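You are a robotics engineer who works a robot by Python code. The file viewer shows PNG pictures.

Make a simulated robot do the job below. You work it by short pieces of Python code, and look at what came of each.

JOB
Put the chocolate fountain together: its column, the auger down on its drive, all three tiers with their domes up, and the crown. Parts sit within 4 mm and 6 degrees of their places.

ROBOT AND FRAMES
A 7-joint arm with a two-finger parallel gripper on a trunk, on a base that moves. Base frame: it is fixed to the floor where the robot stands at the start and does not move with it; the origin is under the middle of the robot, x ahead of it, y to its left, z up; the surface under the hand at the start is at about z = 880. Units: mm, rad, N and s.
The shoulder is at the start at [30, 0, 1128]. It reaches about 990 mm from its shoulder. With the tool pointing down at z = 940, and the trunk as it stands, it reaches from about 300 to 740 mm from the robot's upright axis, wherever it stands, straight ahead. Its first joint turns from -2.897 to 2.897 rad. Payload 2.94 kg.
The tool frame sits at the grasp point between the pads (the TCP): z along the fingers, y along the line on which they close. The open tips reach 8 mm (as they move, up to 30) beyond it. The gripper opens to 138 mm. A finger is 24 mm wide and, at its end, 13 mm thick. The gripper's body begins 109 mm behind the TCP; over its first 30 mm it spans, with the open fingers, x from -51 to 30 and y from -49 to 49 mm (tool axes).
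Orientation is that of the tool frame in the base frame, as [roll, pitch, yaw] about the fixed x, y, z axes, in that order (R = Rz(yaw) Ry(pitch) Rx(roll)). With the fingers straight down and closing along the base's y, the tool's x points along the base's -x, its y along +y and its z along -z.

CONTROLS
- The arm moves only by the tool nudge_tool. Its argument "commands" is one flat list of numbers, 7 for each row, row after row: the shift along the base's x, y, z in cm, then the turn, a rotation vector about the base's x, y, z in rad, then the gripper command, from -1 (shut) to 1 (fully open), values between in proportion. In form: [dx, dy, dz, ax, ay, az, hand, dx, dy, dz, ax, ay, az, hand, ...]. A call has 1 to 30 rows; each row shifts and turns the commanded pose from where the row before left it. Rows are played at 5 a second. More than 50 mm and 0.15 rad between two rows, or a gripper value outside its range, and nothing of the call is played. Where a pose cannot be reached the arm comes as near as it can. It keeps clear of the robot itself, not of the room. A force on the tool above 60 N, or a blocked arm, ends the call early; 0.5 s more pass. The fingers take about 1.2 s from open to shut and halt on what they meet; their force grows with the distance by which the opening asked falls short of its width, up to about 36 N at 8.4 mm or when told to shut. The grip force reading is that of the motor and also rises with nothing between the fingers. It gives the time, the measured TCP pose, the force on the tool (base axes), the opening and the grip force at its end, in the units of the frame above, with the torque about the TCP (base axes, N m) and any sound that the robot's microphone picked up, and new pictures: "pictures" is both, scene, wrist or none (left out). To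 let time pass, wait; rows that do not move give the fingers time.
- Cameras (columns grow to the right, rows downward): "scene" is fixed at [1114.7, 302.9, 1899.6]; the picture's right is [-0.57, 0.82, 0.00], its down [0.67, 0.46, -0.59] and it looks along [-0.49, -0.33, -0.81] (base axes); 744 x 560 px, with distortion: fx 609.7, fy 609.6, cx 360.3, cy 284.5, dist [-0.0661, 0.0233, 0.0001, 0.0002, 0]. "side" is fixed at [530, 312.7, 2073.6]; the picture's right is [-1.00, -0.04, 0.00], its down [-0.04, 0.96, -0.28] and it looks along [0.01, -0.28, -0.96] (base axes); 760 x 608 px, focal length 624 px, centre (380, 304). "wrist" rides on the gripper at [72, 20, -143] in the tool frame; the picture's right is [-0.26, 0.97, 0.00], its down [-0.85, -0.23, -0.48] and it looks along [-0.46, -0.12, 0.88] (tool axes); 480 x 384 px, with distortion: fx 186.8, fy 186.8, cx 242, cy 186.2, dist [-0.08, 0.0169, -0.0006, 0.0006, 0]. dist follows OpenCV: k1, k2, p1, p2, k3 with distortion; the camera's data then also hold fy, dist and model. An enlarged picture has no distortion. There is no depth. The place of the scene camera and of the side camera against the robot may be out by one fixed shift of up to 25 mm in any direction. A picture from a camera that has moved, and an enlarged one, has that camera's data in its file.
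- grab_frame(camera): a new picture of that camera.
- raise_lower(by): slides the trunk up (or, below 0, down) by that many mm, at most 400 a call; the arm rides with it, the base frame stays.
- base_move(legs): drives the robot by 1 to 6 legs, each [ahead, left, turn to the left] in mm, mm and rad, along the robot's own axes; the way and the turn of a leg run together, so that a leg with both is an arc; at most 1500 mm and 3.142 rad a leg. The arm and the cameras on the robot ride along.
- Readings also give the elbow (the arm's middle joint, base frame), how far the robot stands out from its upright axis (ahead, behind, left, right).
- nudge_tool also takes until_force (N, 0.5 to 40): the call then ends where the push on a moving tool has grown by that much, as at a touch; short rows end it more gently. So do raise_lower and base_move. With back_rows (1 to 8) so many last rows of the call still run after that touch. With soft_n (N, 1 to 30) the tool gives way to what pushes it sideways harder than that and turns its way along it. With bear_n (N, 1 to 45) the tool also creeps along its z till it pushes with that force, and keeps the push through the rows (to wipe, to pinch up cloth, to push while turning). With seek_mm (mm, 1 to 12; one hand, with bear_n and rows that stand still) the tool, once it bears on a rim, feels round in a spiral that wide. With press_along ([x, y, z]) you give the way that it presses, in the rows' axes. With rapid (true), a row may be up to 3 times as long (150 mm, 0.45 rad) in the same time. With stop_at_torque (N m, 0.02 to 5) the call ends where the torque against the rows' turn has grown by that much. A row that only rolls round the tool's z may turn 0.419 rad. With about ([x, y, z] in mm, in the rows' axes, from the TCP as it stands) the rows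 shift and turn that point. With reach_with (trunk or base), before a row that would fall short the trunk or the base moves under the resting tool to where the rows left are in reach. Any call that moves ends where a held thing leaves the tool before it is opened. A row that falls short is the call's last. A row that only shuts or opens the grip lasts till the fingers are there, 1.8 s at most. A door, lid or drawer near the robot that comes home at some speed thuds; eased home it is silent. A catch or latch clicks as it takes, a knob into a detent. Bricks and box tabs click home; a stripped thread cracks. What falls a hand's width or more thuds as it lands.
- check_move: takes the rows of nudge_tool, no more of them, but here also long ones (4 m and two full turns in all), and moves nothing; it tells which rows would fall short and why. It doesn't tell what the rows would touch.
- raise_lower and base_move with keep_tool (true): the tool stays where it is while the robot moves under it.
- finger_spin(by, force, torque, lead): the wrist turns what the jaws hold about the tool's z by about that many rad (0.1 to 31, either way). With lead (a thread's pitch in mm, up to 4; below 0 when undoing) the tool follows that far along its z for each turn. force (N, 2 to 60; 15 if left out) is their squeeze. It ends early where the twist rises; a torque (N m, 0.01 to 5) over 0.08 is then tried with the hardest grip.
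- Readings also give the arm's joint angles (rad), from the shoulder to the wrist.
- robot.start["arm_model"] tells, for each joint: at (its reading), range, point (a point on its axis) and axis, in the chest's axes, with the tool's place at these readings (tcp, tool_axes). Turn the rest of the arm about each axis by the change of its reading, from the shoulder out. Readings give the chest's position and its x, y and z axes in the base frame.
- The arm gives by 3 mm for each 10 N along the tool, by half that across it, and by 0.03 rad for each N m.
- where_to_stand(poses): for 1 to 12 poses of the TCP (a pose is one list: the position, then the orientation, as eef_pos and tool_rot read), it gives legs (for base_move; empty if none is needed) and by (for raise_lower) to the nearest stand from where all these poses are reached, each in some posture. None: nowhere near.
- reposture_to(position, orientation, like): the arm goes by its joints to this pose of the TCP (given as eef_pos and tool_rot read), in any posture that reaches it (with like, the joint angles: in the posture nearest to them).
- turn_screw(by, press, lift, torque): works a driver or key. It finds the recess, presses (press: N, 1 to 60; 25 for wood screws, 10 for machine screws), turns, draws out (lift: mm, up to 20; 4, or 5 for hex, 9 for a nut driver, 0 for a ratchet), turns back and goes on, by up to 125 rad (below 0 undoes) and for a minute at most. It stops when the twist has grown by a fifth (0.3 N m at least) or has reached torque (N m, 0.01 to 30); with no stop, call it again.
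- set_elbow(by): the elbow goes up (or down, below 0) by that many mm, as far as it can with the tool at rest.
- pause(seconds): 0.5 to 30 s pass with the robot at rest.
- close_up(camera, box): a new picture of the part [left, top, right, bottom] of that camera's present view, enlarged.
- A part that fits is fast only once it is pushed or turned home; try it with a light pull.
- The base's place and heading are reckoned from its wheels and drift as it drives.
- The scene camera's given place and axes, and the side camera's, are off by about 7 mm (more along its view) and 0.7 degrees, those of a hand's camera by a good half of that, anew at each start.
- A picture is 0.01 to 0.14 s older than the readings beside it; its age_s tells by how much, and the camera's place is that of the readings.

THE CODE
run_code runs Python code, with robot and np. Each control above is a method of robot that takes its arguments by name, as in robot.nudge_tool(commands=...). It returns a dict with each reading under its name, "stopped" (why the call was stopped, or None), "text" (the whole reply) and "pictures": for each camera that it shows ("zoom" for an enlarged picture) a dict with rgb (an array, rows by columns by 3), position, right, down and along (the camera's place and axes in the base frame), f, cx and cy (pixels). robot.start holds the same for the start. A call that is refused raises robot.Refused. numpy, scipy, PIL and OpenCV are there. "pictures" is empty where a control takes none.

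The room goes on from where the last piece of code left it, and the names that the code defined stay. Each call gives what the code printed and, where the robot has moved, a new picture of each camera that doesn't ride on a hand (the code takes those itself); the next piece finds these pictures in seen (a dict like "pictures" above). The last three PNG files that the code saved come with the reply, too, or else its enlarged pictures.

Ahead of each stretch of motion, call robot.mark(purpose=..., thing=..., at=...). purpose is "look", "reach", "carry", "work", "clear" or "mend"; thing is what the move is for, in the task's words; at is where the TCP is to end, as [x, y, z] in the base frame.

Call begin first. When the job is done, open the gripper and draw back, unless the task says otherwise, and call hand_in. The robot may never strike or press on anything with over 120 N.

Request:
begin()

```text
The code runs in /workdir/runs/start0.
t: 0.0
eef_pos: [365.2, -230.6, 1207.1]
tool_rot: [3.141, 0.0, 3.141]
wrist_force: [-1.3, 0.3, 0.1]
torque: [0.0, 0.01, -0.01]
grip_width: 138.1
grip_force: 0.1
joint angles: [0.503, 0.059, -0.105, 1.625, 0.007, 1.457, -0.607]
elbow: [75.7, -29.4, 1485.9]
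trunk travel left (down, up): [-348.0, 105.0]
robot x, y, heading: [1.0, -1.4, -0.003]
stands out: [417.0, 283.0, 283.0, 323.0]
chest position: [0.3, -0.7, 1127.4]
chest axes: [[1.0, 0.0, 0.0], [0.0, 1.0, 0.0], [0.0, 0.0, 1.0]]
at 0 s; pictures: scene, side
```

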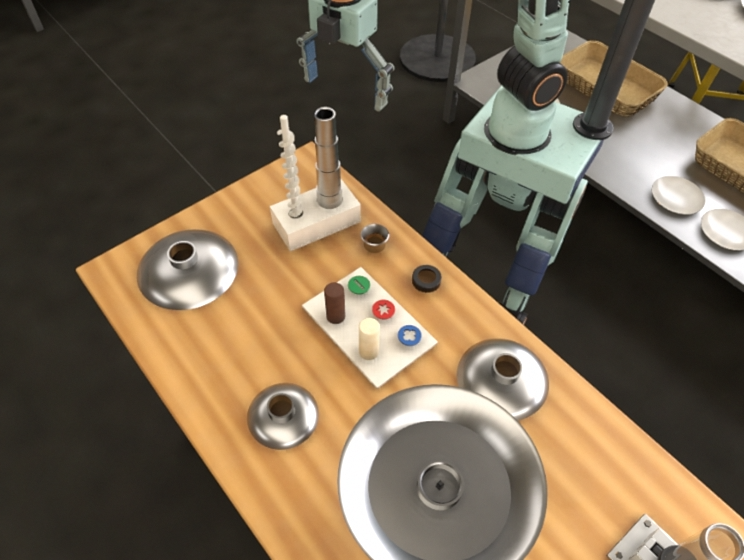

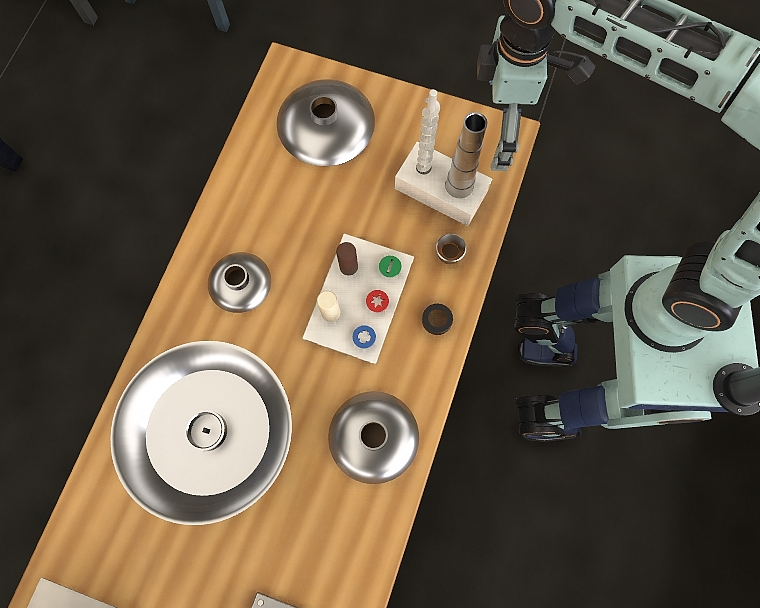

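```python
import json
from PIL import Image
print(robot.start.keys())
print(robot.start['arm_model'])
for k,v in robot.start['pictures'].items():
    print(k,{a:b for a,b in v.items() if a!='rgb'})
Z={}
def zoom(cam,box,name):
    r=robot.close_up(camera=cam,box=box)
    p=r['pictures']['zoom']; Z[name]=p
    Image.fromarray(p['rgb']).save(name+'.png')
    print(name,p['rgb'].shape,{a:b for a,b in p.items() if a!='rgb'})
    return p
zoom('scene',[240,90,420,270],'sc_col')
zoom('side',[370,70,550,280],'sd_col')
zoom('side',[100,330,310,530],'sd_base')
```

```text
dict_keys(['stopped', 'text', 't', 'eef_pos', 'tool_rot', 'wrist_force', 'torque', 'grip_width', 'grip_force', 'joint angles', 'elbow', 'trunk travel left (down, up)', 'robot x, y, heading', 'stands out', 'chest position', 'chest axes', 'pictures', 'arm_model'])
{'at': [0.50283, 0.06004, -0.10385, 1.6249, 0.00628, 1.45718, -0.6072], 'range': [[-2.86234, 2.86234], [-1.46608, 2.05949], [-2.56563, 2.56563], [0.03491, 2.56563], [-2.86234, 2.86234], [-2.00713, 2.00713], [-3.00197, 3.00197]], 'point': [[30.0, 0.0, -140.0], [30.0, 0.0, 0.0], [35.7, -3.1, 107.8], [77.0, -29.9, 357.3], [171.7, -95.4, 378.6], [365.9, -230.3, 351.5], [365.9, -230.3, 281.5]], 'axis': [[0.0, 0.0, -1.0], [0.4819, 0.8762, 0.0], [0.0526, -0.0289, 0.9982], [0.57, 0.8216, -0.0062], [0.8159, -0.5669, -0.1136], [0.5706, 0.8212, -0.0001], [-0.0001, 0.0, -1.0]], 'slides': [False, False, False, False, False, False, False], 'tcp': [365.8, -230.3, 79.5], 'tool_axes': [[-1.0, 0.0, 0.0001], [0.0, 1.0, 0.0], [-0.0001, 0.0, -1.0]]}
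scene {'position': array([1114.7,  302.9, 1899.6]), 'right': array([-0.5665,  0.8241,  0.    ]), 'down': array([ 0.6661,  0.4579, -0.5888]), 'along': array([-0.4852, -0.3336, -0.8083]), 'f': 609.7, 'cx': 360.3, 'cy': 284.5, 'fy': 609.6, 'dist': array([-0.0661,  0.0233,  0.0001,  0.0002,  0.    ]), 'model': 'radial', 'age_s': 0.024}
wrist {'position': array([ 293. , -212.1, 1351.1]), 'right': array([ 2.629e-01,  9.649e-01, -6.000e-04]), 'down': array([ 0.8489, -0.231 ,  0.4753]), 'along': array([ 0.4585, -0.1255, -0.8799]), 'f': 186.8, 'cx': 242.0, 'cy': 186.2, 'fy': 186.8, 'dist': array([-0.08  ,  0.0169, -0.0006,  0.0006,  0.    ]), 'model': 'radial', 'age_s': 0.033}
side {'position': array([ 530. ,  312.7, 2073.6]), 'right': array([-0.9993, -0.0381,  0.    ]), 'down': array([-0.0366,  0.9602, -0.277 ]), 'along': array([ 0.0106, -0.2768, -0.9609]), 'f': 623.6, 'cx': 380.0, 'cy': 304.0, 'age_s': 0.02}
sc_col (564, 744, 3) {'position': array([1114.7,  302.9, 1899.6]), 'right': array([-0.5665,  0.8241,  0.    ]), 'down': array([ 0.6661,  0.4579, -0.5888]), 'along': array([-0.4852, -0.3336, -0.8083]), 'f': 1891.6, 'cx': 467.0, 'cy': 609.2, 'age_s': 0.024}
sd_col (608, 760, 3) {'position': array([ 530. ,  312.7, 2073.6]), 'right': array([-0.9993, -0.0381,  0.    ]), 'down': array([-0.0366,  0.9602, -0.277 ]), 'along': array([ 0.0106, -0.2768, -0.9609]), 'f': 1805.3, 'cx': 148.4, 'cy': 677.5, 'age_s': 0.02}
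sd_base (608, 760, 3) {'position': array([ 530. ,  312.7, 2073.6]), 'right': array([-0.9993, -0.0381,  0.    ]), 'down': array([-0.0366,  0.9602, -0.277 ]), 'along': array([ 0.0106, -0.2768, -0.9609]), 'f': 1895.6, 'cx': 912.0, 'cy': -79.0, 'age_s': 0.02}
at 0 s; pictures: sc_col.png, sd_col.png, sd_base.png
```

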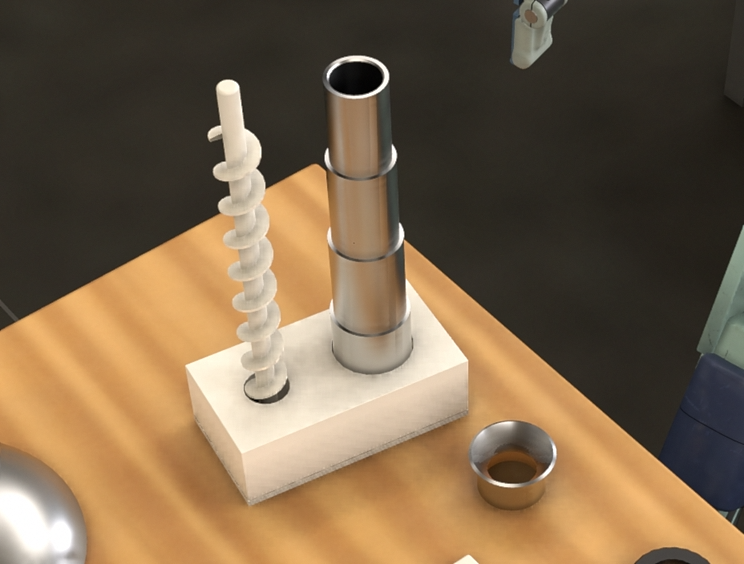

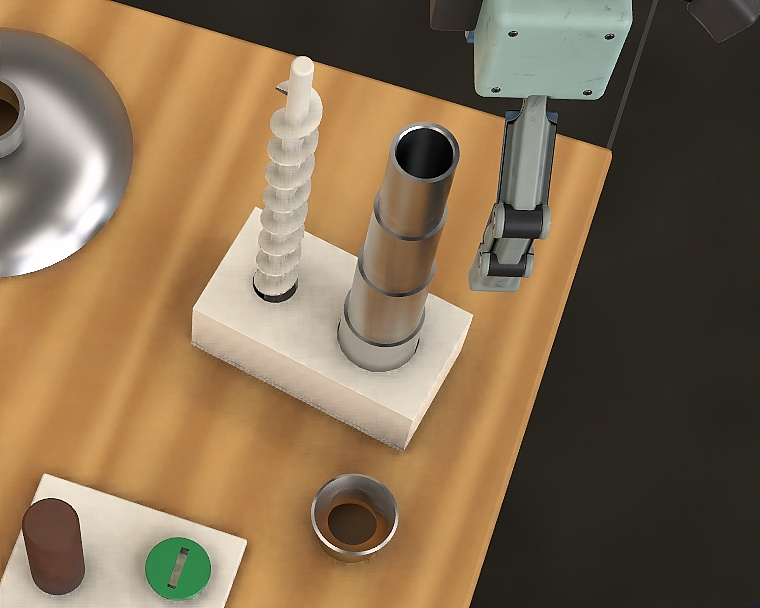

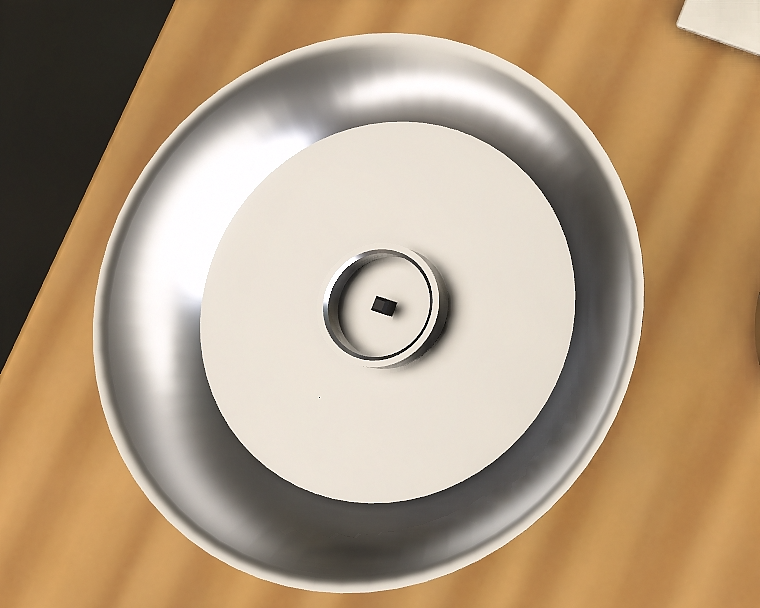

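```python
zoom('side',[176,405,236,455],'sd_sock')
zoom('scene',[395,445,485,525],'sc_sock')
r=robot.grab_frame(camera='wrist'); p=r['pictures']['wrist']; Z['w0']=p
Image.fromarray(p['rgb']).resize((960,768),Image.LANCZOS).save('w0.png')
```

```text
sd_sock (608, 760, 3) {'position': array([ 530. ,  312.7, 2073.6]), 'right': array([-0.9993, -0.0381,  0.    ]), 'down': array([-0.0366,  0.9602, -0.277 ]), 'along': array([ 0.0106, -0.2768, -0.9609]), 'f': 7582.4, 'cx': 2495.8, 'cy': -1228.2, 'age_s': 0.02}
sc_sock (564, 744, 3) {'position': array([1114.7,  302.9, 1899.6]), 'right': array([-0.5665,  0.8241,  0.    ]), 'down': array([ 0.6661,  0.4579, -0.5888]), 'along': array([-0.4852, -0.3336, -0.8083]), 'f': 4180.9, 'cx': -180.4, 'cy': -1105.9, 'age_s': 0.024}
at 0 s; pictures: sd_sock.png, sc_sock.png, w0.png
```

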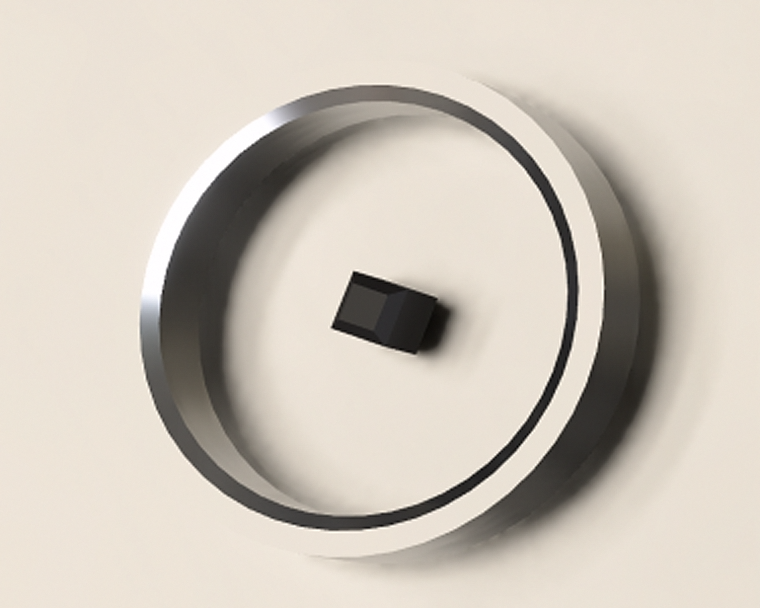

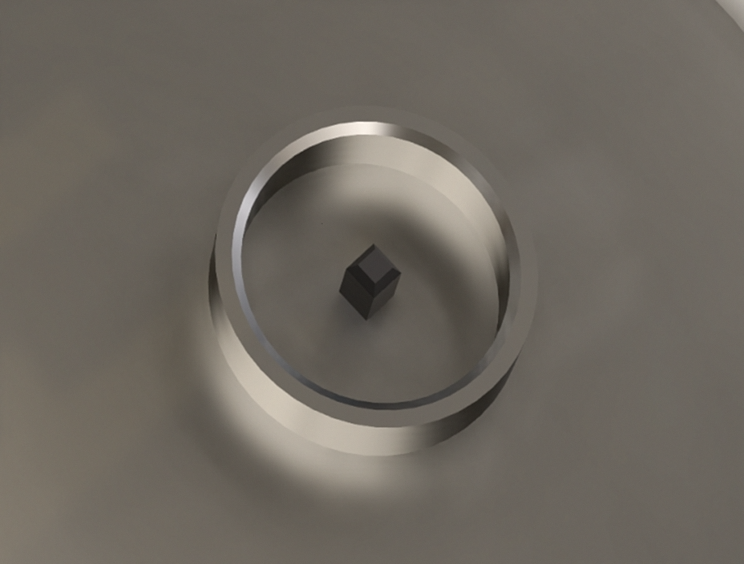

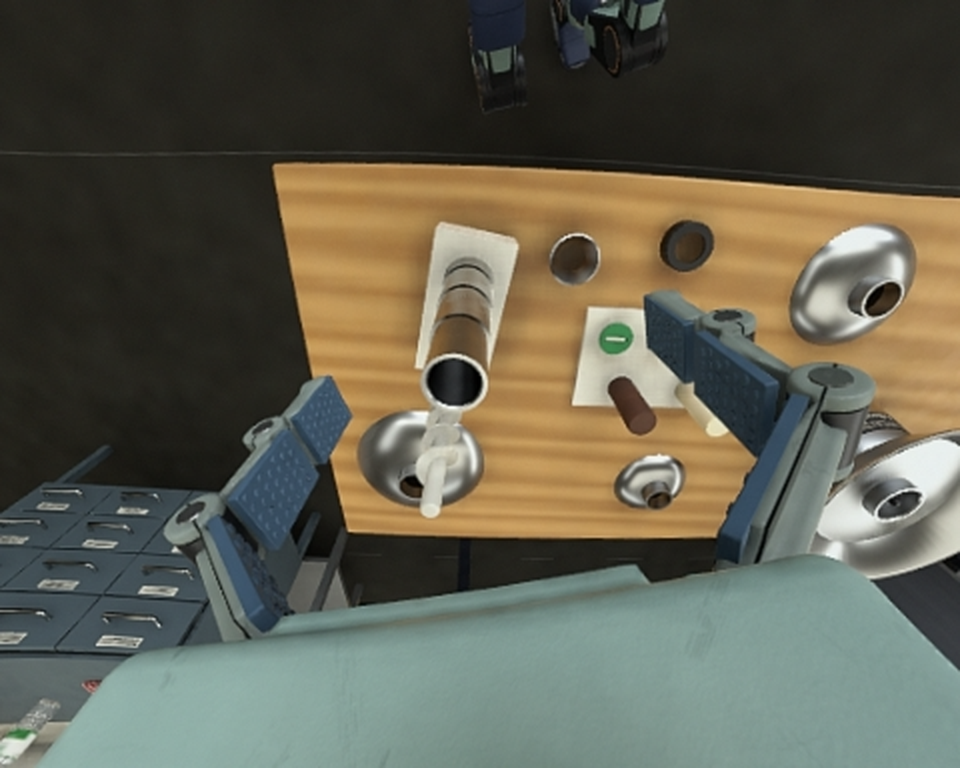

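```python
zoom('scene',[125,205,255,315],'sc_t1')
zoom('scene',[445,325,565,425],'sc_t2')
zoom('scene',[235,370,335,460],'sc_t3')
```

```text
sc_t1 (564, 744, 3) {'position': array([1114.7,  302.9, 1899.6]), 'right': array([-0.5665,  0.8241,  0.    ]), 'down': array([ 0.6661,  0.4579, -0.5888]), 'along': array([-0.4852, -0.3336, -0.8083]), 'f': 3093.6, 'cx': 1243.2, 'cy': 407.9, 'age_s': 0.024}
sc_t2 (564, 744, 3) {'position': array([1114.7,  302.9, 1899.6]), 'right': array([-0.5665,  0.8241,  0.    ]), 'down': array([ 0.6661,  0.4579, -0.5888]), 'along': array([-0.4852, -0.3336, -0.8083]), 'f': 3393.0, 'cx': -439.5, 'cy': -225.8, 'age_s': 0.024}
sc_t3 (564, 744, 3) {'position': array([1114.7,  302.9, 1899.6]), 'right': array([-0.5665,  0.8241,  0.    ]), 'down': array([ 0.6661,  0.4579, -0.5888]), 'along': array([-0.4852, -0.3336, -0.8083]), 'f': 3770.7, 'cx': 840.7, 'cy': -529.9, 'age_s': 0.024}
at 0 s; pictures: sc_t1.png, sc_t2.png, sc_t3.png
```

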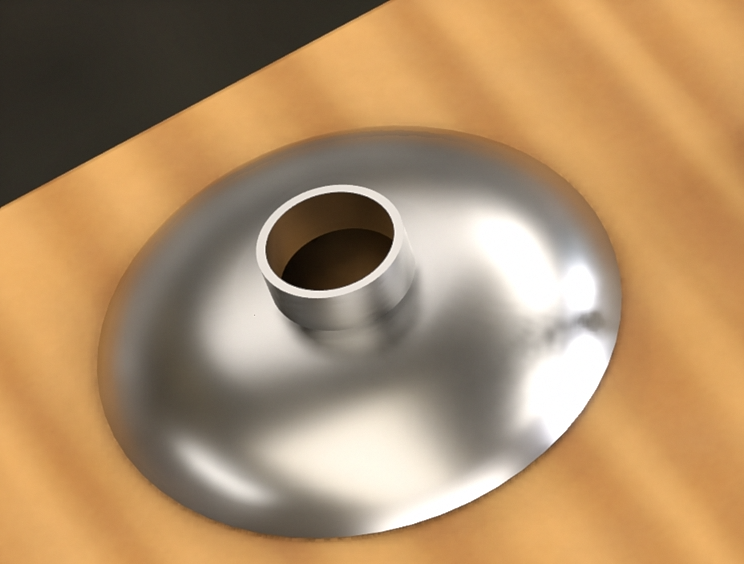

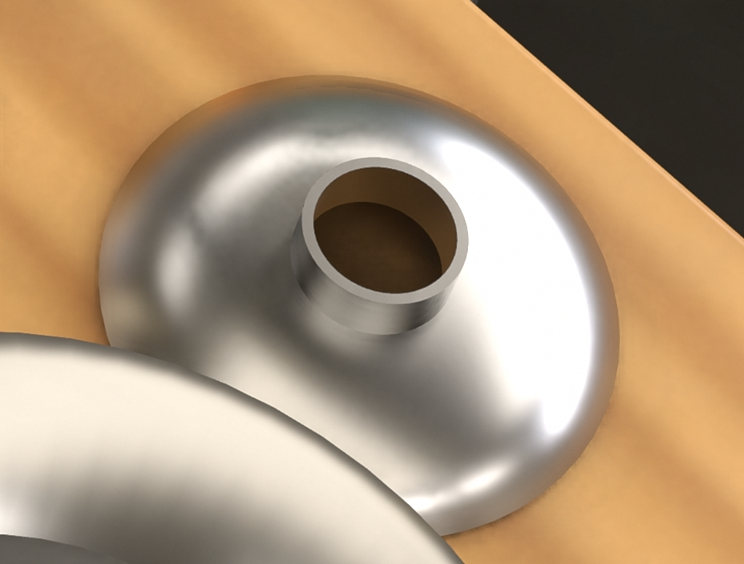

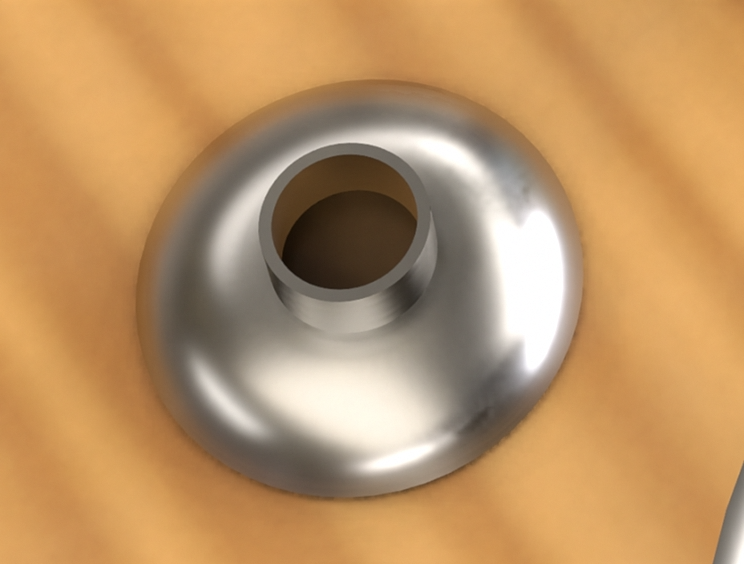

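```python
zoom('side',[265,70,385,175],'sd_t1')
zoom('side',[315,385,435,490],'sd_t2')
zoom('side',[195,243,285,320],'sd_t3')
```

```text
sd_t1 (608, 760, 3) {'position': array([ 530. ,  312.7, 2073.6]), 'right': array([-0.9993, -0.0381,  0.    ]), 'down': array([-0.0366,  0.9602, -0.277 ]), 'along': array([ 0.0106, -0.2768, -0.9609]), 'f': 3610.7, 'cx': 698.5, 'cy': 1355.0, 'age_s': 0.02}
sd_t2 (608, 760, 3) {'position': array([ 530. ,  312.7, 2073.6]), 'right': array([-0.9993, -0.0381,  0.    ]), 'down': array([-0.0366,  0.9602, -0.277 ]), 'along': array([ 0.0106, -0.2768, -0.9609]), 'f': 3610.7, 'cx': 409.0, 'cy': -469.0, 'age_s': 0.02}
sd_t3 (608, 760, 3) {'position': array([ 530. ,  312.7, 2073.6]), 'right': array([-0.9993, -0.0381,  0.    ]), 'down': array([-0.0366,  0.9602, -0.277 ]), 'along': array([ 0.0106, -0.2768, -0.9609]), 'f': 4923.6, 'cx': 1485.5, 'cy': 481.7, 'age_s': 0.02}
at 0 s; pictures: sd_t1.png, sd_t2.png, sd_t3.png
```

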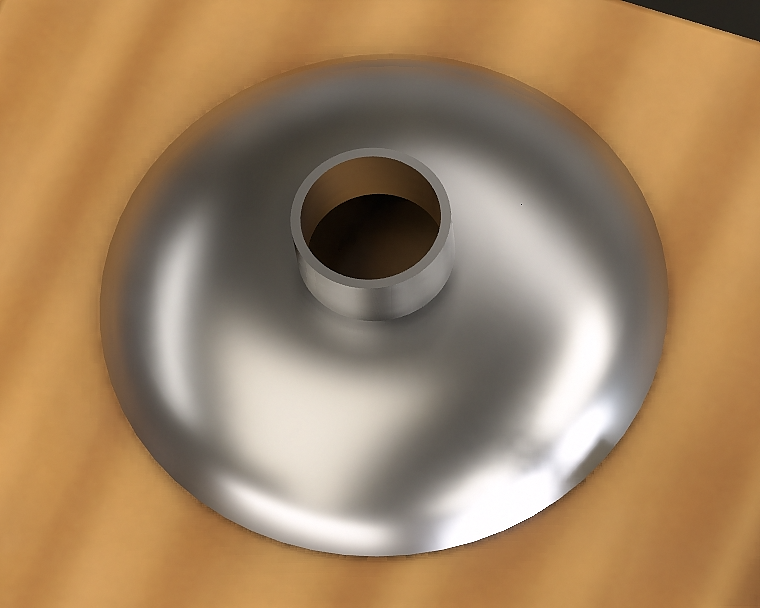

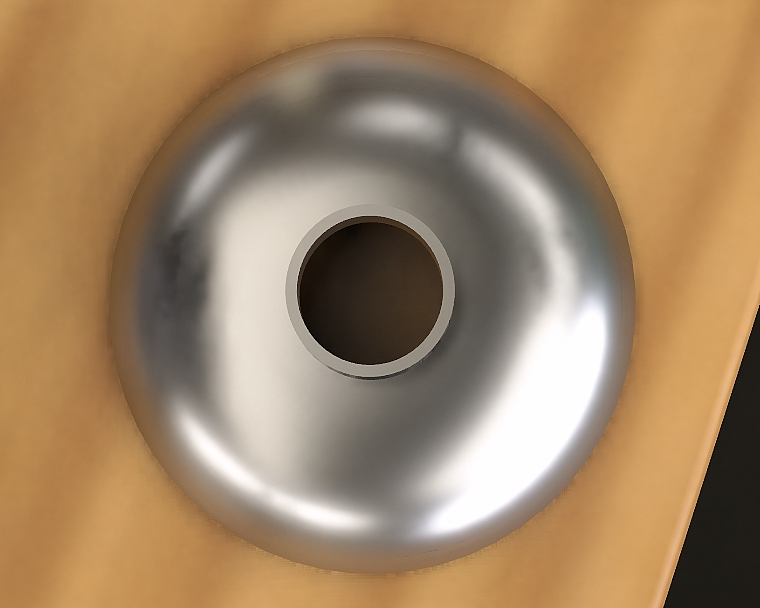

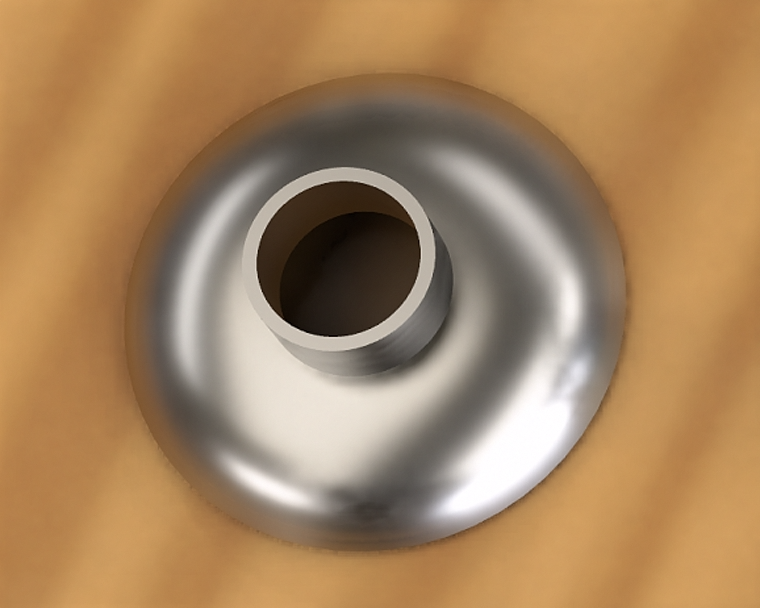

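```python
zoom('scene',[345,210,455,300],'sc_cr')
zoom('side',[390,225,490,345],'sd_cr')
zoom('wrist',[170,90,370,280],'w_cr')
```

```text
sc_cr (564, 744, 3) {'position': array([1114.7,  302.9, 1899.6]), 'right': array([-0.5665,  0.8241,  0.    ]), 'down': array([ 0.6661,  0.4579, -0.5888]), 'along': array([-0.4852, -0.3336, -0.8083]), 'f': 3813.9, 'cx': 122.8, 'cy': 467.4, 'age_s': 0.024}
sd_cr (608, 760, 3) {'position': array([ 530. ,  312.7, 2073.6]), 'right': array([-0.9993, -0.0381,  0.    ]), 'down': array([-0.0366,  0.9602, -0.277 ]), 'along': array([ 0.0106, -0.2768, -0.9609]), 'f': 3159.3, 'cx': 76.0, 'cy': 400.3, 'age_s': 0.02}
w_cr (384, 480, 3) {'position': array([ 293. , -212.1, 1351.1]), 'right': array([ 2.629e-01,  9.649e-01, -6.000e-04]), 'down': array([ 0.8489, -0.231 ,  0.4753]), 'along': array([ 0.4585, -0.1255, -0.8799]), 'f': 357.6, 'cx': 181.8, 'cy': 194.0, 'age_s': 0.033}
at 0 s; pictures: sc_cr.png, sd_cr.png, w_cr.png
```

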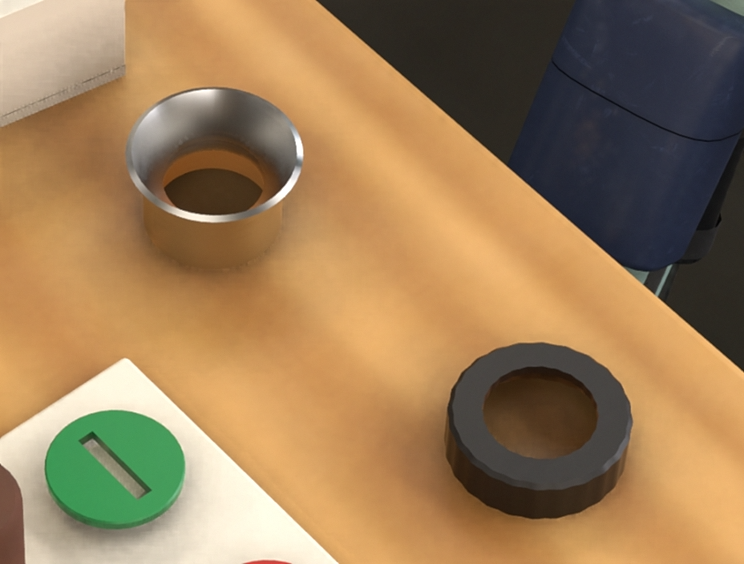

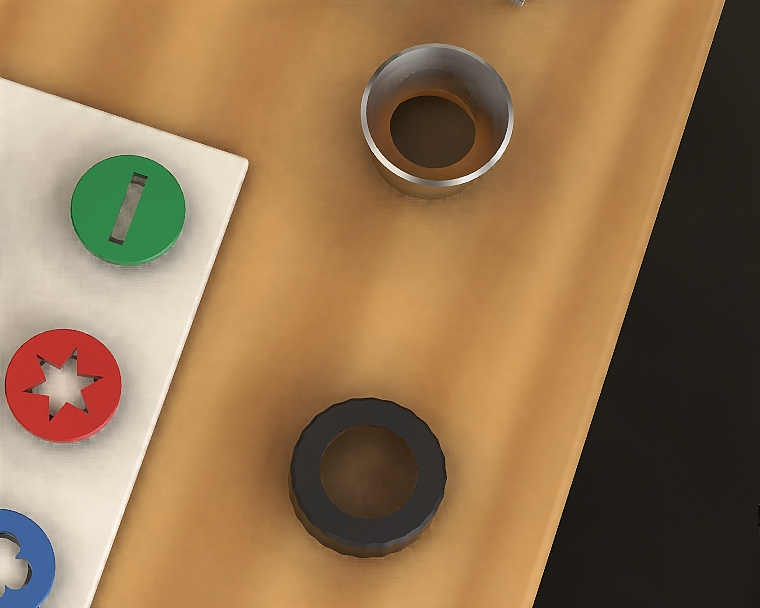

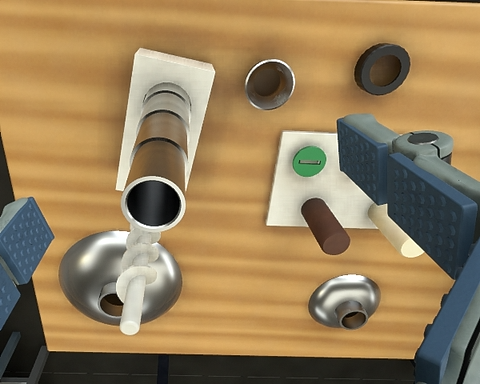

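```python
import cv2
from scipy.optimize import least_squares
from scipy.spatial.transform import Rotation as Rot
def camR(p):
    M=np.array([p['right'],p['down'],p['along']],float)
    U,S,Vt=np.linalg.svd(M); return U@Vt
def ray(p,uv):
    uv=np.array(uv,float)
    if 'dist' in p:
        K=np.array([[p['f'],0,p['cx']],[0,p.get('fy',p['f']),p['cy']],[0,0,1]])
        x,y=cv2.undistortPoints(uv.reshape(1,1,2),K,np.array(p['dist'],float)).ravel()
    else: x,y=(uv[0]-p['cx'])/p['f'],(uv[1]-p['cy'])/p['f']
    d=camR(p).T@np.array([x,y,1.]); return np.array(p['position'],float),d/np.linalg.norm(d)
def proj(p,X):
    X=np.atleast_2d(X).astype(float); c=(X-p['position'])@camR(p).T
    x=c[:,0]/c[:,2]; y=c[:,1]/c[:,2]
    if 'dist' in p:
        k1,k2,p1,p2,k3=p['dist']; r2=x*x+y*y; g=1+k1*r2+k2*r2**2
        x,y=x*g+2*p1*x*y+p2*(r2+2*x*x), y*g+p1*(r2+2*y*y)+2*p2*x*y
    return np.c_[p['f']*x+p['cx'],p.get('fy',p['f'])*y+p['cy']]
def tri(*obs):
    A=np.zeros((3,3));b=np.zeros(3);rs=[]
    for p,uv in obs:
        if isinstance(p,str): p=Z[p]
        o,d=ray(p,uv); M=np.eye(3)-np.outer(d,d); A+=M;b+=M@o; rs.append((o,M))
    X=np.linalg.solve(A,b); return X,[round(np.linalg.norm(M@(X-o)),1) for o,M in rs]
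def onz(p,uv,z):
    if isinstance(p,str): p=Z[p]
    o,d=ray(p,uv); return o+d*(z-o[2])/d[2]
np.set_printoptions(precision=3,suppress=True,linewidth=150)
print('coltop',tri(('sc_col',(356,77)),('sd_col',(425,152))), tri(('sc_col',(356,77)),('sd_col',(425,152)),('w_cr',(154,203))))
print('augtop',tri(('sc_col',(228,87)),('sd_col',(302,64))), tri(('sc_col',(228,87)),('sd_col',(302,64)),('w_cr',(130,327))))
print('sock',tri(('sc_sock',(377,265)),('sd_sock',(359,307))))
print('peg',tri(('sc_sock',(374,265)),('sd_sock',(362,305))))
print('t1',tri(('sc_t1',(330,241)),('sd_t1',(371,218))))
print('t2',tri(('sc_t2',(385,230)),('sd_t2',(370,290))))
print('t3',tri(('sc_t3',(345,221)),('sd_t3',(339,259))))
print('crown',tri(('sc_cr',(215,154)),('sd_cr',(437,114))))
zoom('wrist',[190,155,270,219],'w_col')
zoom('wrist',[176,205,256,269],'w_aug')
zoom('wrist',[268,95,368,175],'w_cr2')
```

```text
coltop (array([ 395.802, -266.675, 1175.278]), [np.float64(4.9), np.float64(4.9)]) (array([ 393.375, -263.354, 1172.497]), [np.float64(9.5), np.float64(1.7), np.float64(9.6)])
augtop (array([ 467.942, -303.83 , 1199.124]), [np.float64(4.0), np.float64(4.0)]) (array([ 465.951, -301.646, 1193.799]), [np.float64(9.1), np.float64(1.5), np.float64(10.2)])
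sock (array([ 820.07 ,  239.652, 1037.736]), [np.float64(0.1), np.float64(0.1)])
peg (array([ 820.025,  239.174, 1036.575]), [np.float64(0.2), np.float64(0.2)])
t1 (array([ 677.045, -438.146,  938.801]), [np.float64(2.6), np.float64(2.6)])
t2 (array([545.084, 228.426, 951.807]), [np.float64(2.2), np.float64(2.2)])
t3 (array([824.513, -62.308, 933.73 ]), [np.float64(0.7), np.float64(0.7)])
crown (array([ 407.476, -142.047,  928.058]), [np.float64(3.8), np.float64(3.8)])
w_col (384, 480, 3) {'position': array([ 293. , -212.1, 1351.1]), 'right': array([ 0.263,  0.965, -0.001]), 'down': array([ 0.849, -0.231,  0.475]), 'along': array([ 0.459, -0.126, -0.88 ]), 'f': 1109.4, 'cx': 312.4, 'cy': 186.9, 'age_s': 0.033}
w_aug (384, 480, 3) {'position': array([ 293. , -212.1, 1351.1]), 'right': array([ 0.263,  0.965, -0.001]), 'down': array([ 0.849, -0.231,  0.475]), 'along': array([ 0.459, -0.126, -0.88 ]), 'f': 1081.7, 'cx': 395.1, 'cy': -108.9, 'age_s': 0.033}
w_cr2 (384, 480, 3) {'position': array([ 293. , -212.1, 1351.1]), 'right': array([ 0.263,  0.965, -0.001]), 'down': array([ 0.849, -0.231,  0.475]), 'along': array([ 0.459, -0.126, -0.88 ]), 'f': 842.2, 'cx': -117.6, 'cy': 433.3, 'age_s': 0.033}
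at 0 s; pictures: w_col.png, w_aug.png, w_cr2.png
```

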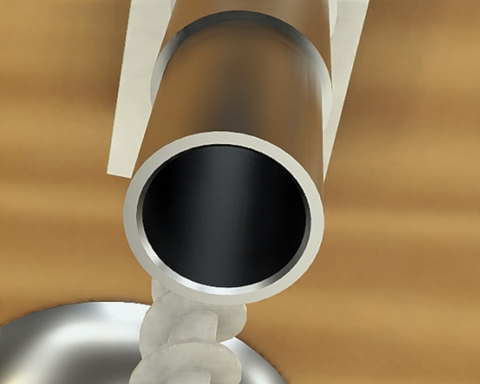

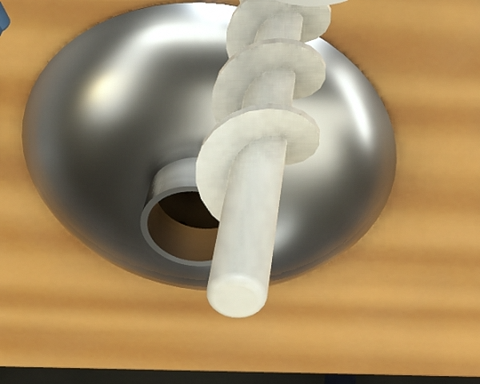

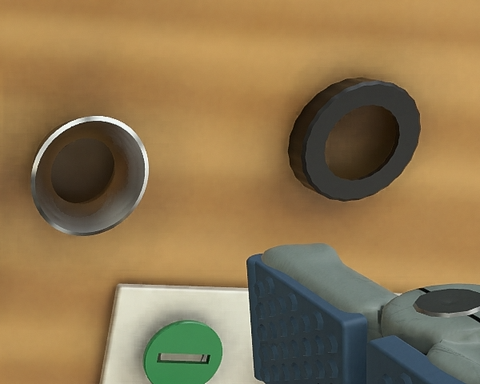

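```python
def zoom(cam,box,name,save=True):
    r=robot.close_up(camera=cam,box=[int(round(b)) for b in box])
    p=r['pictures']['zoom']; p['cam']=cam; Z[name]=p
    if save: Image.fromarray(p['rgb']).save(name+'.png')
    return p
for k in Z: Z[k]['cam']={'sc':'scene','sd':'side'}.get(k[:2],'wrist')
r=robot.close_up(camera='wrist',box=[385,105,470,175]); print(r.keys()); print(r['text'])
zoom('wrist',[385,105,470,175],'w_t2',False)
zoom('wrist',[285,210,365,274],'w_t3',False)
zoom('wrist',[400,218,480,282],'w_sock',False)
zoom('wrist',[195,95,275,159],'w_hold',False)
zoom('wrist',[275,145,355,209],'w_plate',False)
zoom('wrist',[100,60,180,124],'w_tc1',False)
zoom('wrist',[135,235,215,299],'w_tc2',False)
zoom('wrist',[115,180,195,244],'w_fL',False)
zoom('wrist',[305,135,385,199],'w_fR',False)
def mosaic(names,fn,cols=2,sc=1):
    ims=[Z[n]['rgb'] if isinstance(n,str) else n for n in names]
    h=max(i.shape[0] for i in ims);w=max(i.shape[1] for i in ims)
    rows=(len(ims)+cols-1)//cols
    M=np.zeros((rows*h,cols*w,3),np.uint8)
    for i,im in enumerate(ims):
        M[(i//cols)*h:(i//cols)*h+im.shape[0],(i%cols)*w:(i%cols)*w+im.shape[1]]=im
    if sc!=1: M=cv2.resize(M,None,fx=sc,fy=sc,interpolation=cv2.INTER_CUBIC)
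    Image.fromarray(M).save(fn)
mosaic(['w_t2','w_t3','w_sock','w_hold'],'m1.png')
mosaic(['w_plate','w_tc1','w_tc2'],'m2.png')
mosaic(['w_fL','w_fR'],'m3.png')
```

```text
dict_keys(['stopped', 'text', '4.75 times; it has an f, cx and cy of its own', 'pictures'])
4.75 times; it has an f, cx and cy of its own
at 0 s; pictures: m1.png, m2.png, m3.png
```

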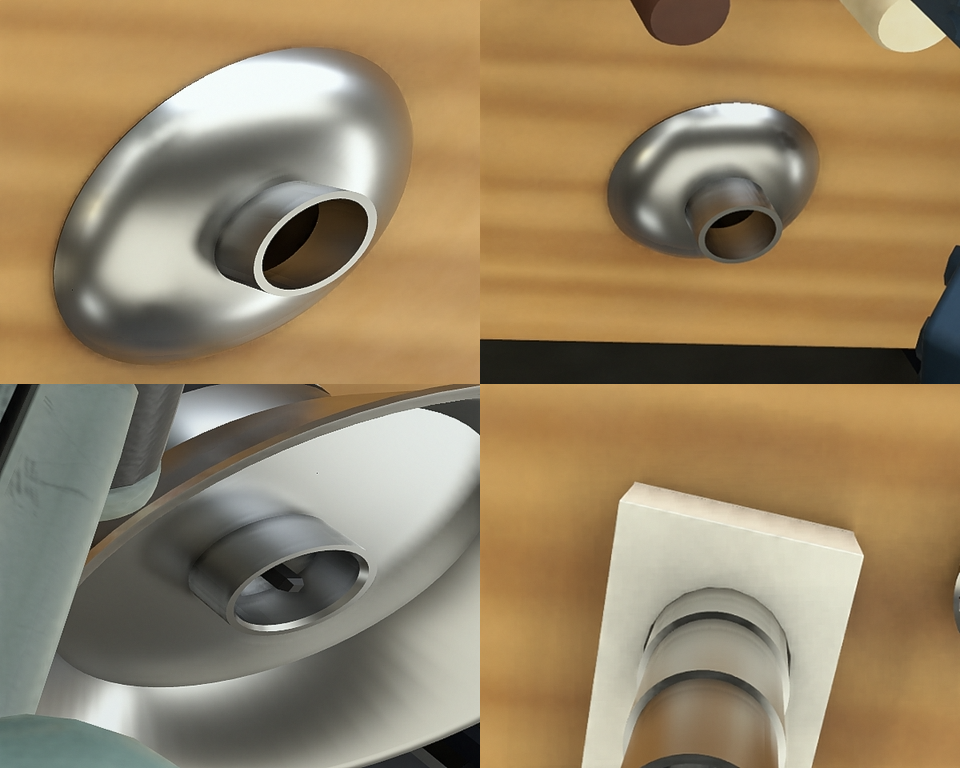

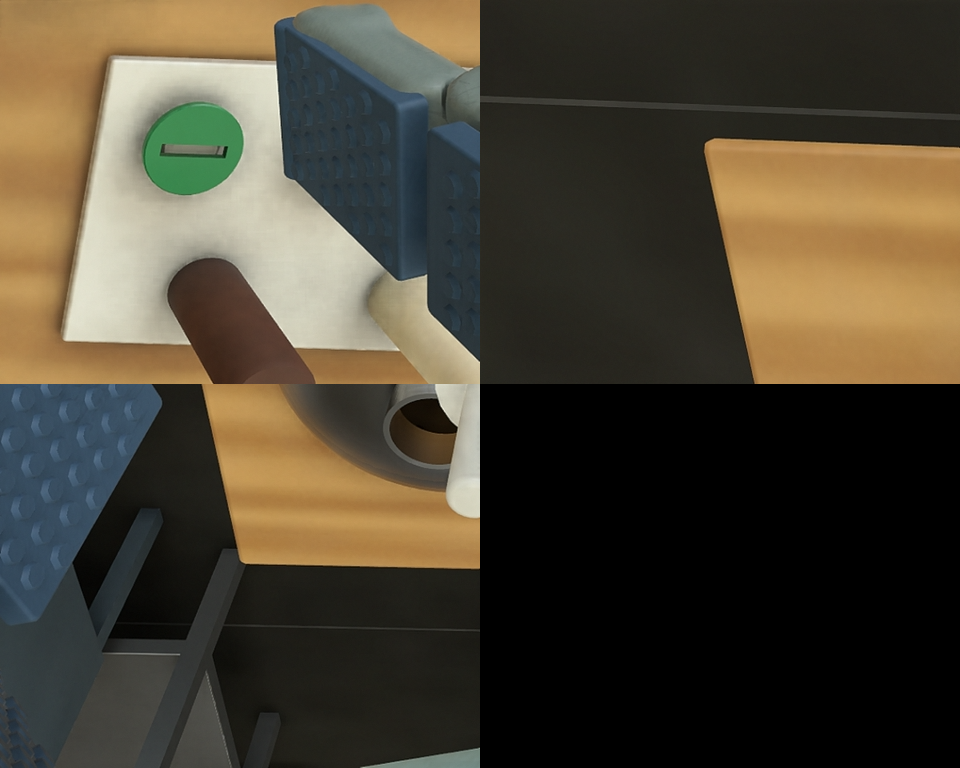

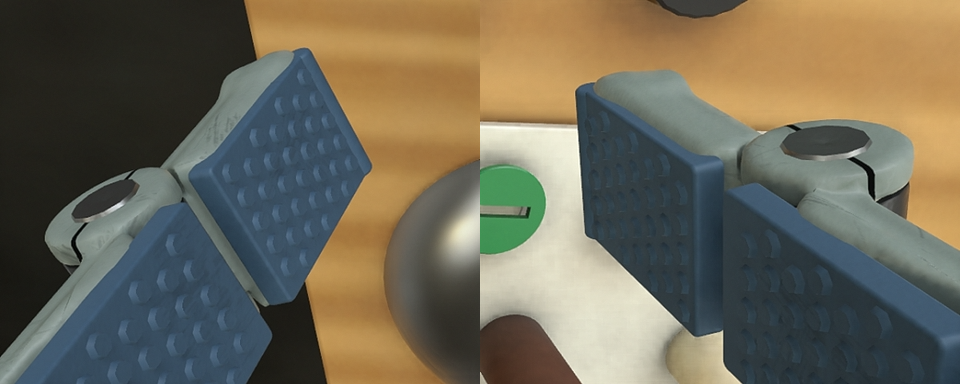

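```python
from scipy.ndimage import map_coordinates, gaussian_filter
def circ(c,r,n=120,th=None,ax=None):
    if th is None: th=np.linspace(0,2*np.pi,n,endpoint=False)
    P=np.c_[r*np.cos(th),r*np.sin(th),0*th]
    if ax is not None: P=Rot.from_rotvec([-ax[1],ax[0],0]).apply(P)
    return np.array(c)+P
def ell_pts(e,n=160):
    (cx,cy),(a,b),ang=e; t=np.linspace(0,2*np.pi,n,endpoint=False); A=np.deg2rad(ang)
    P=np.c_[a/2*np.cos(t),b/2*np.sin(t)]@np.array([[np.cos(A),np.sin(A)],[-np.sin(A),np.cos(A)]])
    return P+[cx,cy]
def edges(img,P,w,thr=3):
    T=np.roll(P,-1,0)-np.roll(P,1,0); T/=np.linalg.norm(T,axis=1)[:,None]; N=np.c_[T[:,1],-T[:,0]]
    s=np.arange(-w-1,w+1.01,0.25)
    Q=P[:,None,:]+s[None,:,None]*N[:,None,:]
    V=np.stack([map_coordinates(img[...,c],[Q[...,1],Q[...,0]],order=1,mode='nearest') for c in range(3)],-1)
    G=np.linalg.norm(np.gradient(gaussian_filter(V,(0,2,0)),0.25,axis=1),axis=2)/np.sqrt(3)
    G2=G*np.exp(-0.5*(s/(w*0.9))**2); G2[:,:4]=0;G2[:,-4:]=0
    lm=np.zeros_like(G,bool); lm[:,1:-1]=(G[:,1:-1]>=G[:,:-2])&(G[:,1:-1]>=G[:,2:])
    G2=G2*lm
    k=G2.argmax(1); i=np.arange(len(P))
    E=Q[i,k]; ok=(G[i,k]>thr)&(G2[i,k]>0)&(E[:,0]>2)&(E[:,1]>2)&(E[:,0]<img.shape[1]-3)&(E[:,1]<img.shape[0]-3)
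    return E,ok
def backz(p,E,z):
    d=np.c_[(E[:,0]-p['cx'])/p['f'],(E[:,1]-p['cy'])/p['f'],np.ones(len(E))]@camR(p)
    t=(z-p['position'][2])/d[:,2]
    return p['position']+d*t[:,None],t
OBS={}
def fitc(name,cid,pts,z,ws=(3,2,1.5),thr=3,keep=None):
    p=Z[name]; img=gaussian_filter(p['rgb'].astype(float),(0.6,0.6,0))
    def cf(E,x0=None):
        X,t=backz(p,E,z); s=p['f']/t.mean()
        if x0 is None:
            m=X[:,:2].mean(0); Y=X[:,:2]-m
            a=np.linalg.lstsq(np.c_[2*Y,np.ones(len(Y))],(Y**2).sum(1),rcond=None)[0]
            x0=[m[0]+a[0],m[1]+a[1],np.sqrt(a[2]+a[0]**2+a[1]**2)]
        r=least_squares(lambda q:(np.hypot(X[:,0]-q[0],X[:,1]-q[1])-q[2])*s,x0,loss='cauchy',f_scale=0.7)
        return r.x,r.fun
    q,_=cf(np.array(pts,float))
    for w in ws:
        P=proj(p,circ([q[0],q[1],z],q[2],160)); E,ok=edges(img,P,w,thr)
        if keep is not None: ok&=keep(E)
        E=E[ok]; q,res=cf(E,q)
    g=np.abs(res)<1.3
    OBS[(name,cid)]=E[g]
    print(name,cid,q,'n',g.sum(),'rms %.2f'%np.sqrt((res[g]**2).mean()))
    return q
def show(names,fn,cols=2,sc=1):
    ims=[]
    for n in names:
        im=Z[n]['rgb'].copy()
        for (a,c),E in OBS.items():
            if a==n:
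                for e in E: cv2.circle(im,(int(round(e[0])),int(round(e[1]))),1,(255,0,0) if c[-1]!='i' else (0,255,0),-1)
        ims.append(im)
    mosaic(ims,fn,cols,sc)
zoom('scene',[270,70,394,164],'sc_col6',False)
zoom('side',[400,70,526,171],'sd_col6',False)
fitc('sc_t1','t1i',[(265,250),(395,231),(340,192),(320,290)],940)
fitc('sc_t1','t1o',[(256,250),(403,231),(340,185),(320,297)],940)
fitc('sd_t1','t1i',[(301,218),(441,218),(371,156),(371,280)],940)
fitc('sd_t1','t1o',[(291,218),(451,218),(371,148),(371,289)],940)
fitc('w_aug','t1i',[(147,222),(190,192),(200,261),(165,252)],940)
fitc('sc_t2','t2i',[(314,222),(457,238),(378,167),(392,293)],945)
fitc('sc_t2','t2o',[(302,222),(468,238),(378,157),(392,303)],945)
fitc('sd_t2','t2i',[(297,290),(443,290),(370,216),(370,365)],945)
fitc('sd_t2','t2o',[(286,290),(455,290),(370,205),(370,377)],945)
fitc('w_t2','t2i',[(262,267),(369,219),(340,198),(290,288)],945)
fitc('w_t2','t2o',[(253,270),(377,217),(345,191),(286,296)],945)
fitc('sc_t3','t3i',[(272,224),(418,219),(348,155),(341,289)],935)
fitc('sc_t3','t3o',[(259,224),(431,219),(348,143),(341,301)],935)
fitc('sd_t3','t3i',[(257,263),(421,255),(343,181),(334,337)],935)
fitc('sd_t3','t3o',[(242,263),(436,255),(343,167),(334,351)],935)
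fitc('w_t3','t3i',[(225,238),(297,229),(265,209),(255,259)],935)
fitc('sc_cr','cro',[(126,152),(304,156),(215,88),(215,222)],925)
fitc('sd_cr','cro',[(360,114),(514,114),(437,42),(437,187)],925)
fitc('w_cr2','cro',[(30,182),(149,167),(97,116),(82,236)],925)
fitc('w_col','colo',[(123,213),(325,221),(224,131),(224,304)],1170)
fitc('sc_sock','sko',[(232,252),(522,280),(365,121),(390,409)],1037)
fitc('sd_sock','sko',[(140,325),(578,290),(375,85),(345,530)],1037)
fitc('w_sock','sko',[(234,225),(368,186),(335,165),(268,247)],1037)
show(['sc_t1','sd_t1','sc_t2','sd_t2','sc_t3','sd_t3'],'m1.png',3,0.8)
show(['w_aug','w_t2','w_t3','w_cr2','w_col','w_sock'],'m2.png',3)
show(['sc_col6','sd_col6','sc_sock','sd_sock'],'m3.png',2)
```

```text
sc_t1 t1i [ 677.162 -440.92    25.312] n 160 rms 0.11
sc_t1 t1o [ 677.143 -440.915   29.121] n 157 rms 0.24
sd_t1 t1i [ 676.581 -434.613   25.282] n 160 rms 0.19
sd_t1 t1o [ 676.584 -434.612   28.894] n 152 rms 0.22
w_aug t1i [ 670.904 -423.096   24.743] n 93 rms 0.11
sc_t2 t2i [540.667 225.417  22.583] n 160 rms 0.09
sc_t2 t2o [540.703 225.408  26.214] n 157 rms 0.23
sd_t2 t2i [545.281 229.97   22.43 ] n 160 rms 0.14
sd_t2 t2o [545.269 229.988  26.013] n 153 rms 0.26
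w_t2 t2i [534.8   217.179  21.652] n 160 rms 0.14
w_t2 t2o [534.804 217.161  25.19 ] n 158 rms 0.24
sc_t3 t3i [824.972 -62.883  20.132] n 160 rms 0.09
sc_t3 t3o [825.004 -62.864  23.728] n 149 rms 0.21
sd_t3 t3i [824.284 -61.327  19.995] n 160 rms 0.17
sd_t3 t3o [824.288 -61.323  23.582] n 155 rms 0.23
w_t3 t3i [809.117 -62.161  19.452] n 158 rms 0.10
sc_cr cro [ 404.614 -148.14    29.936] n 160 rms 0.22
sd_cr cro [ 407.018 -139.152   29.732] n 160 rms 0.19
w_cr2 cro [ 403.238 -136.643   28.908] n 160 rms 0.12
w_col colo [ 390.138 -256.099   18.94 ] n 156 rms 0.16
sc_sock sko [819.508 239.069  29.696] n 131 rms 0.14
sd_sock sko [820.343 239.468  29.433] n 160 rms 0.33
w_sock sko [794.061 219.168  28.125] n 158 rms 0.24
at 0 s; pictures: m1.png, m2.png, m3.png
```

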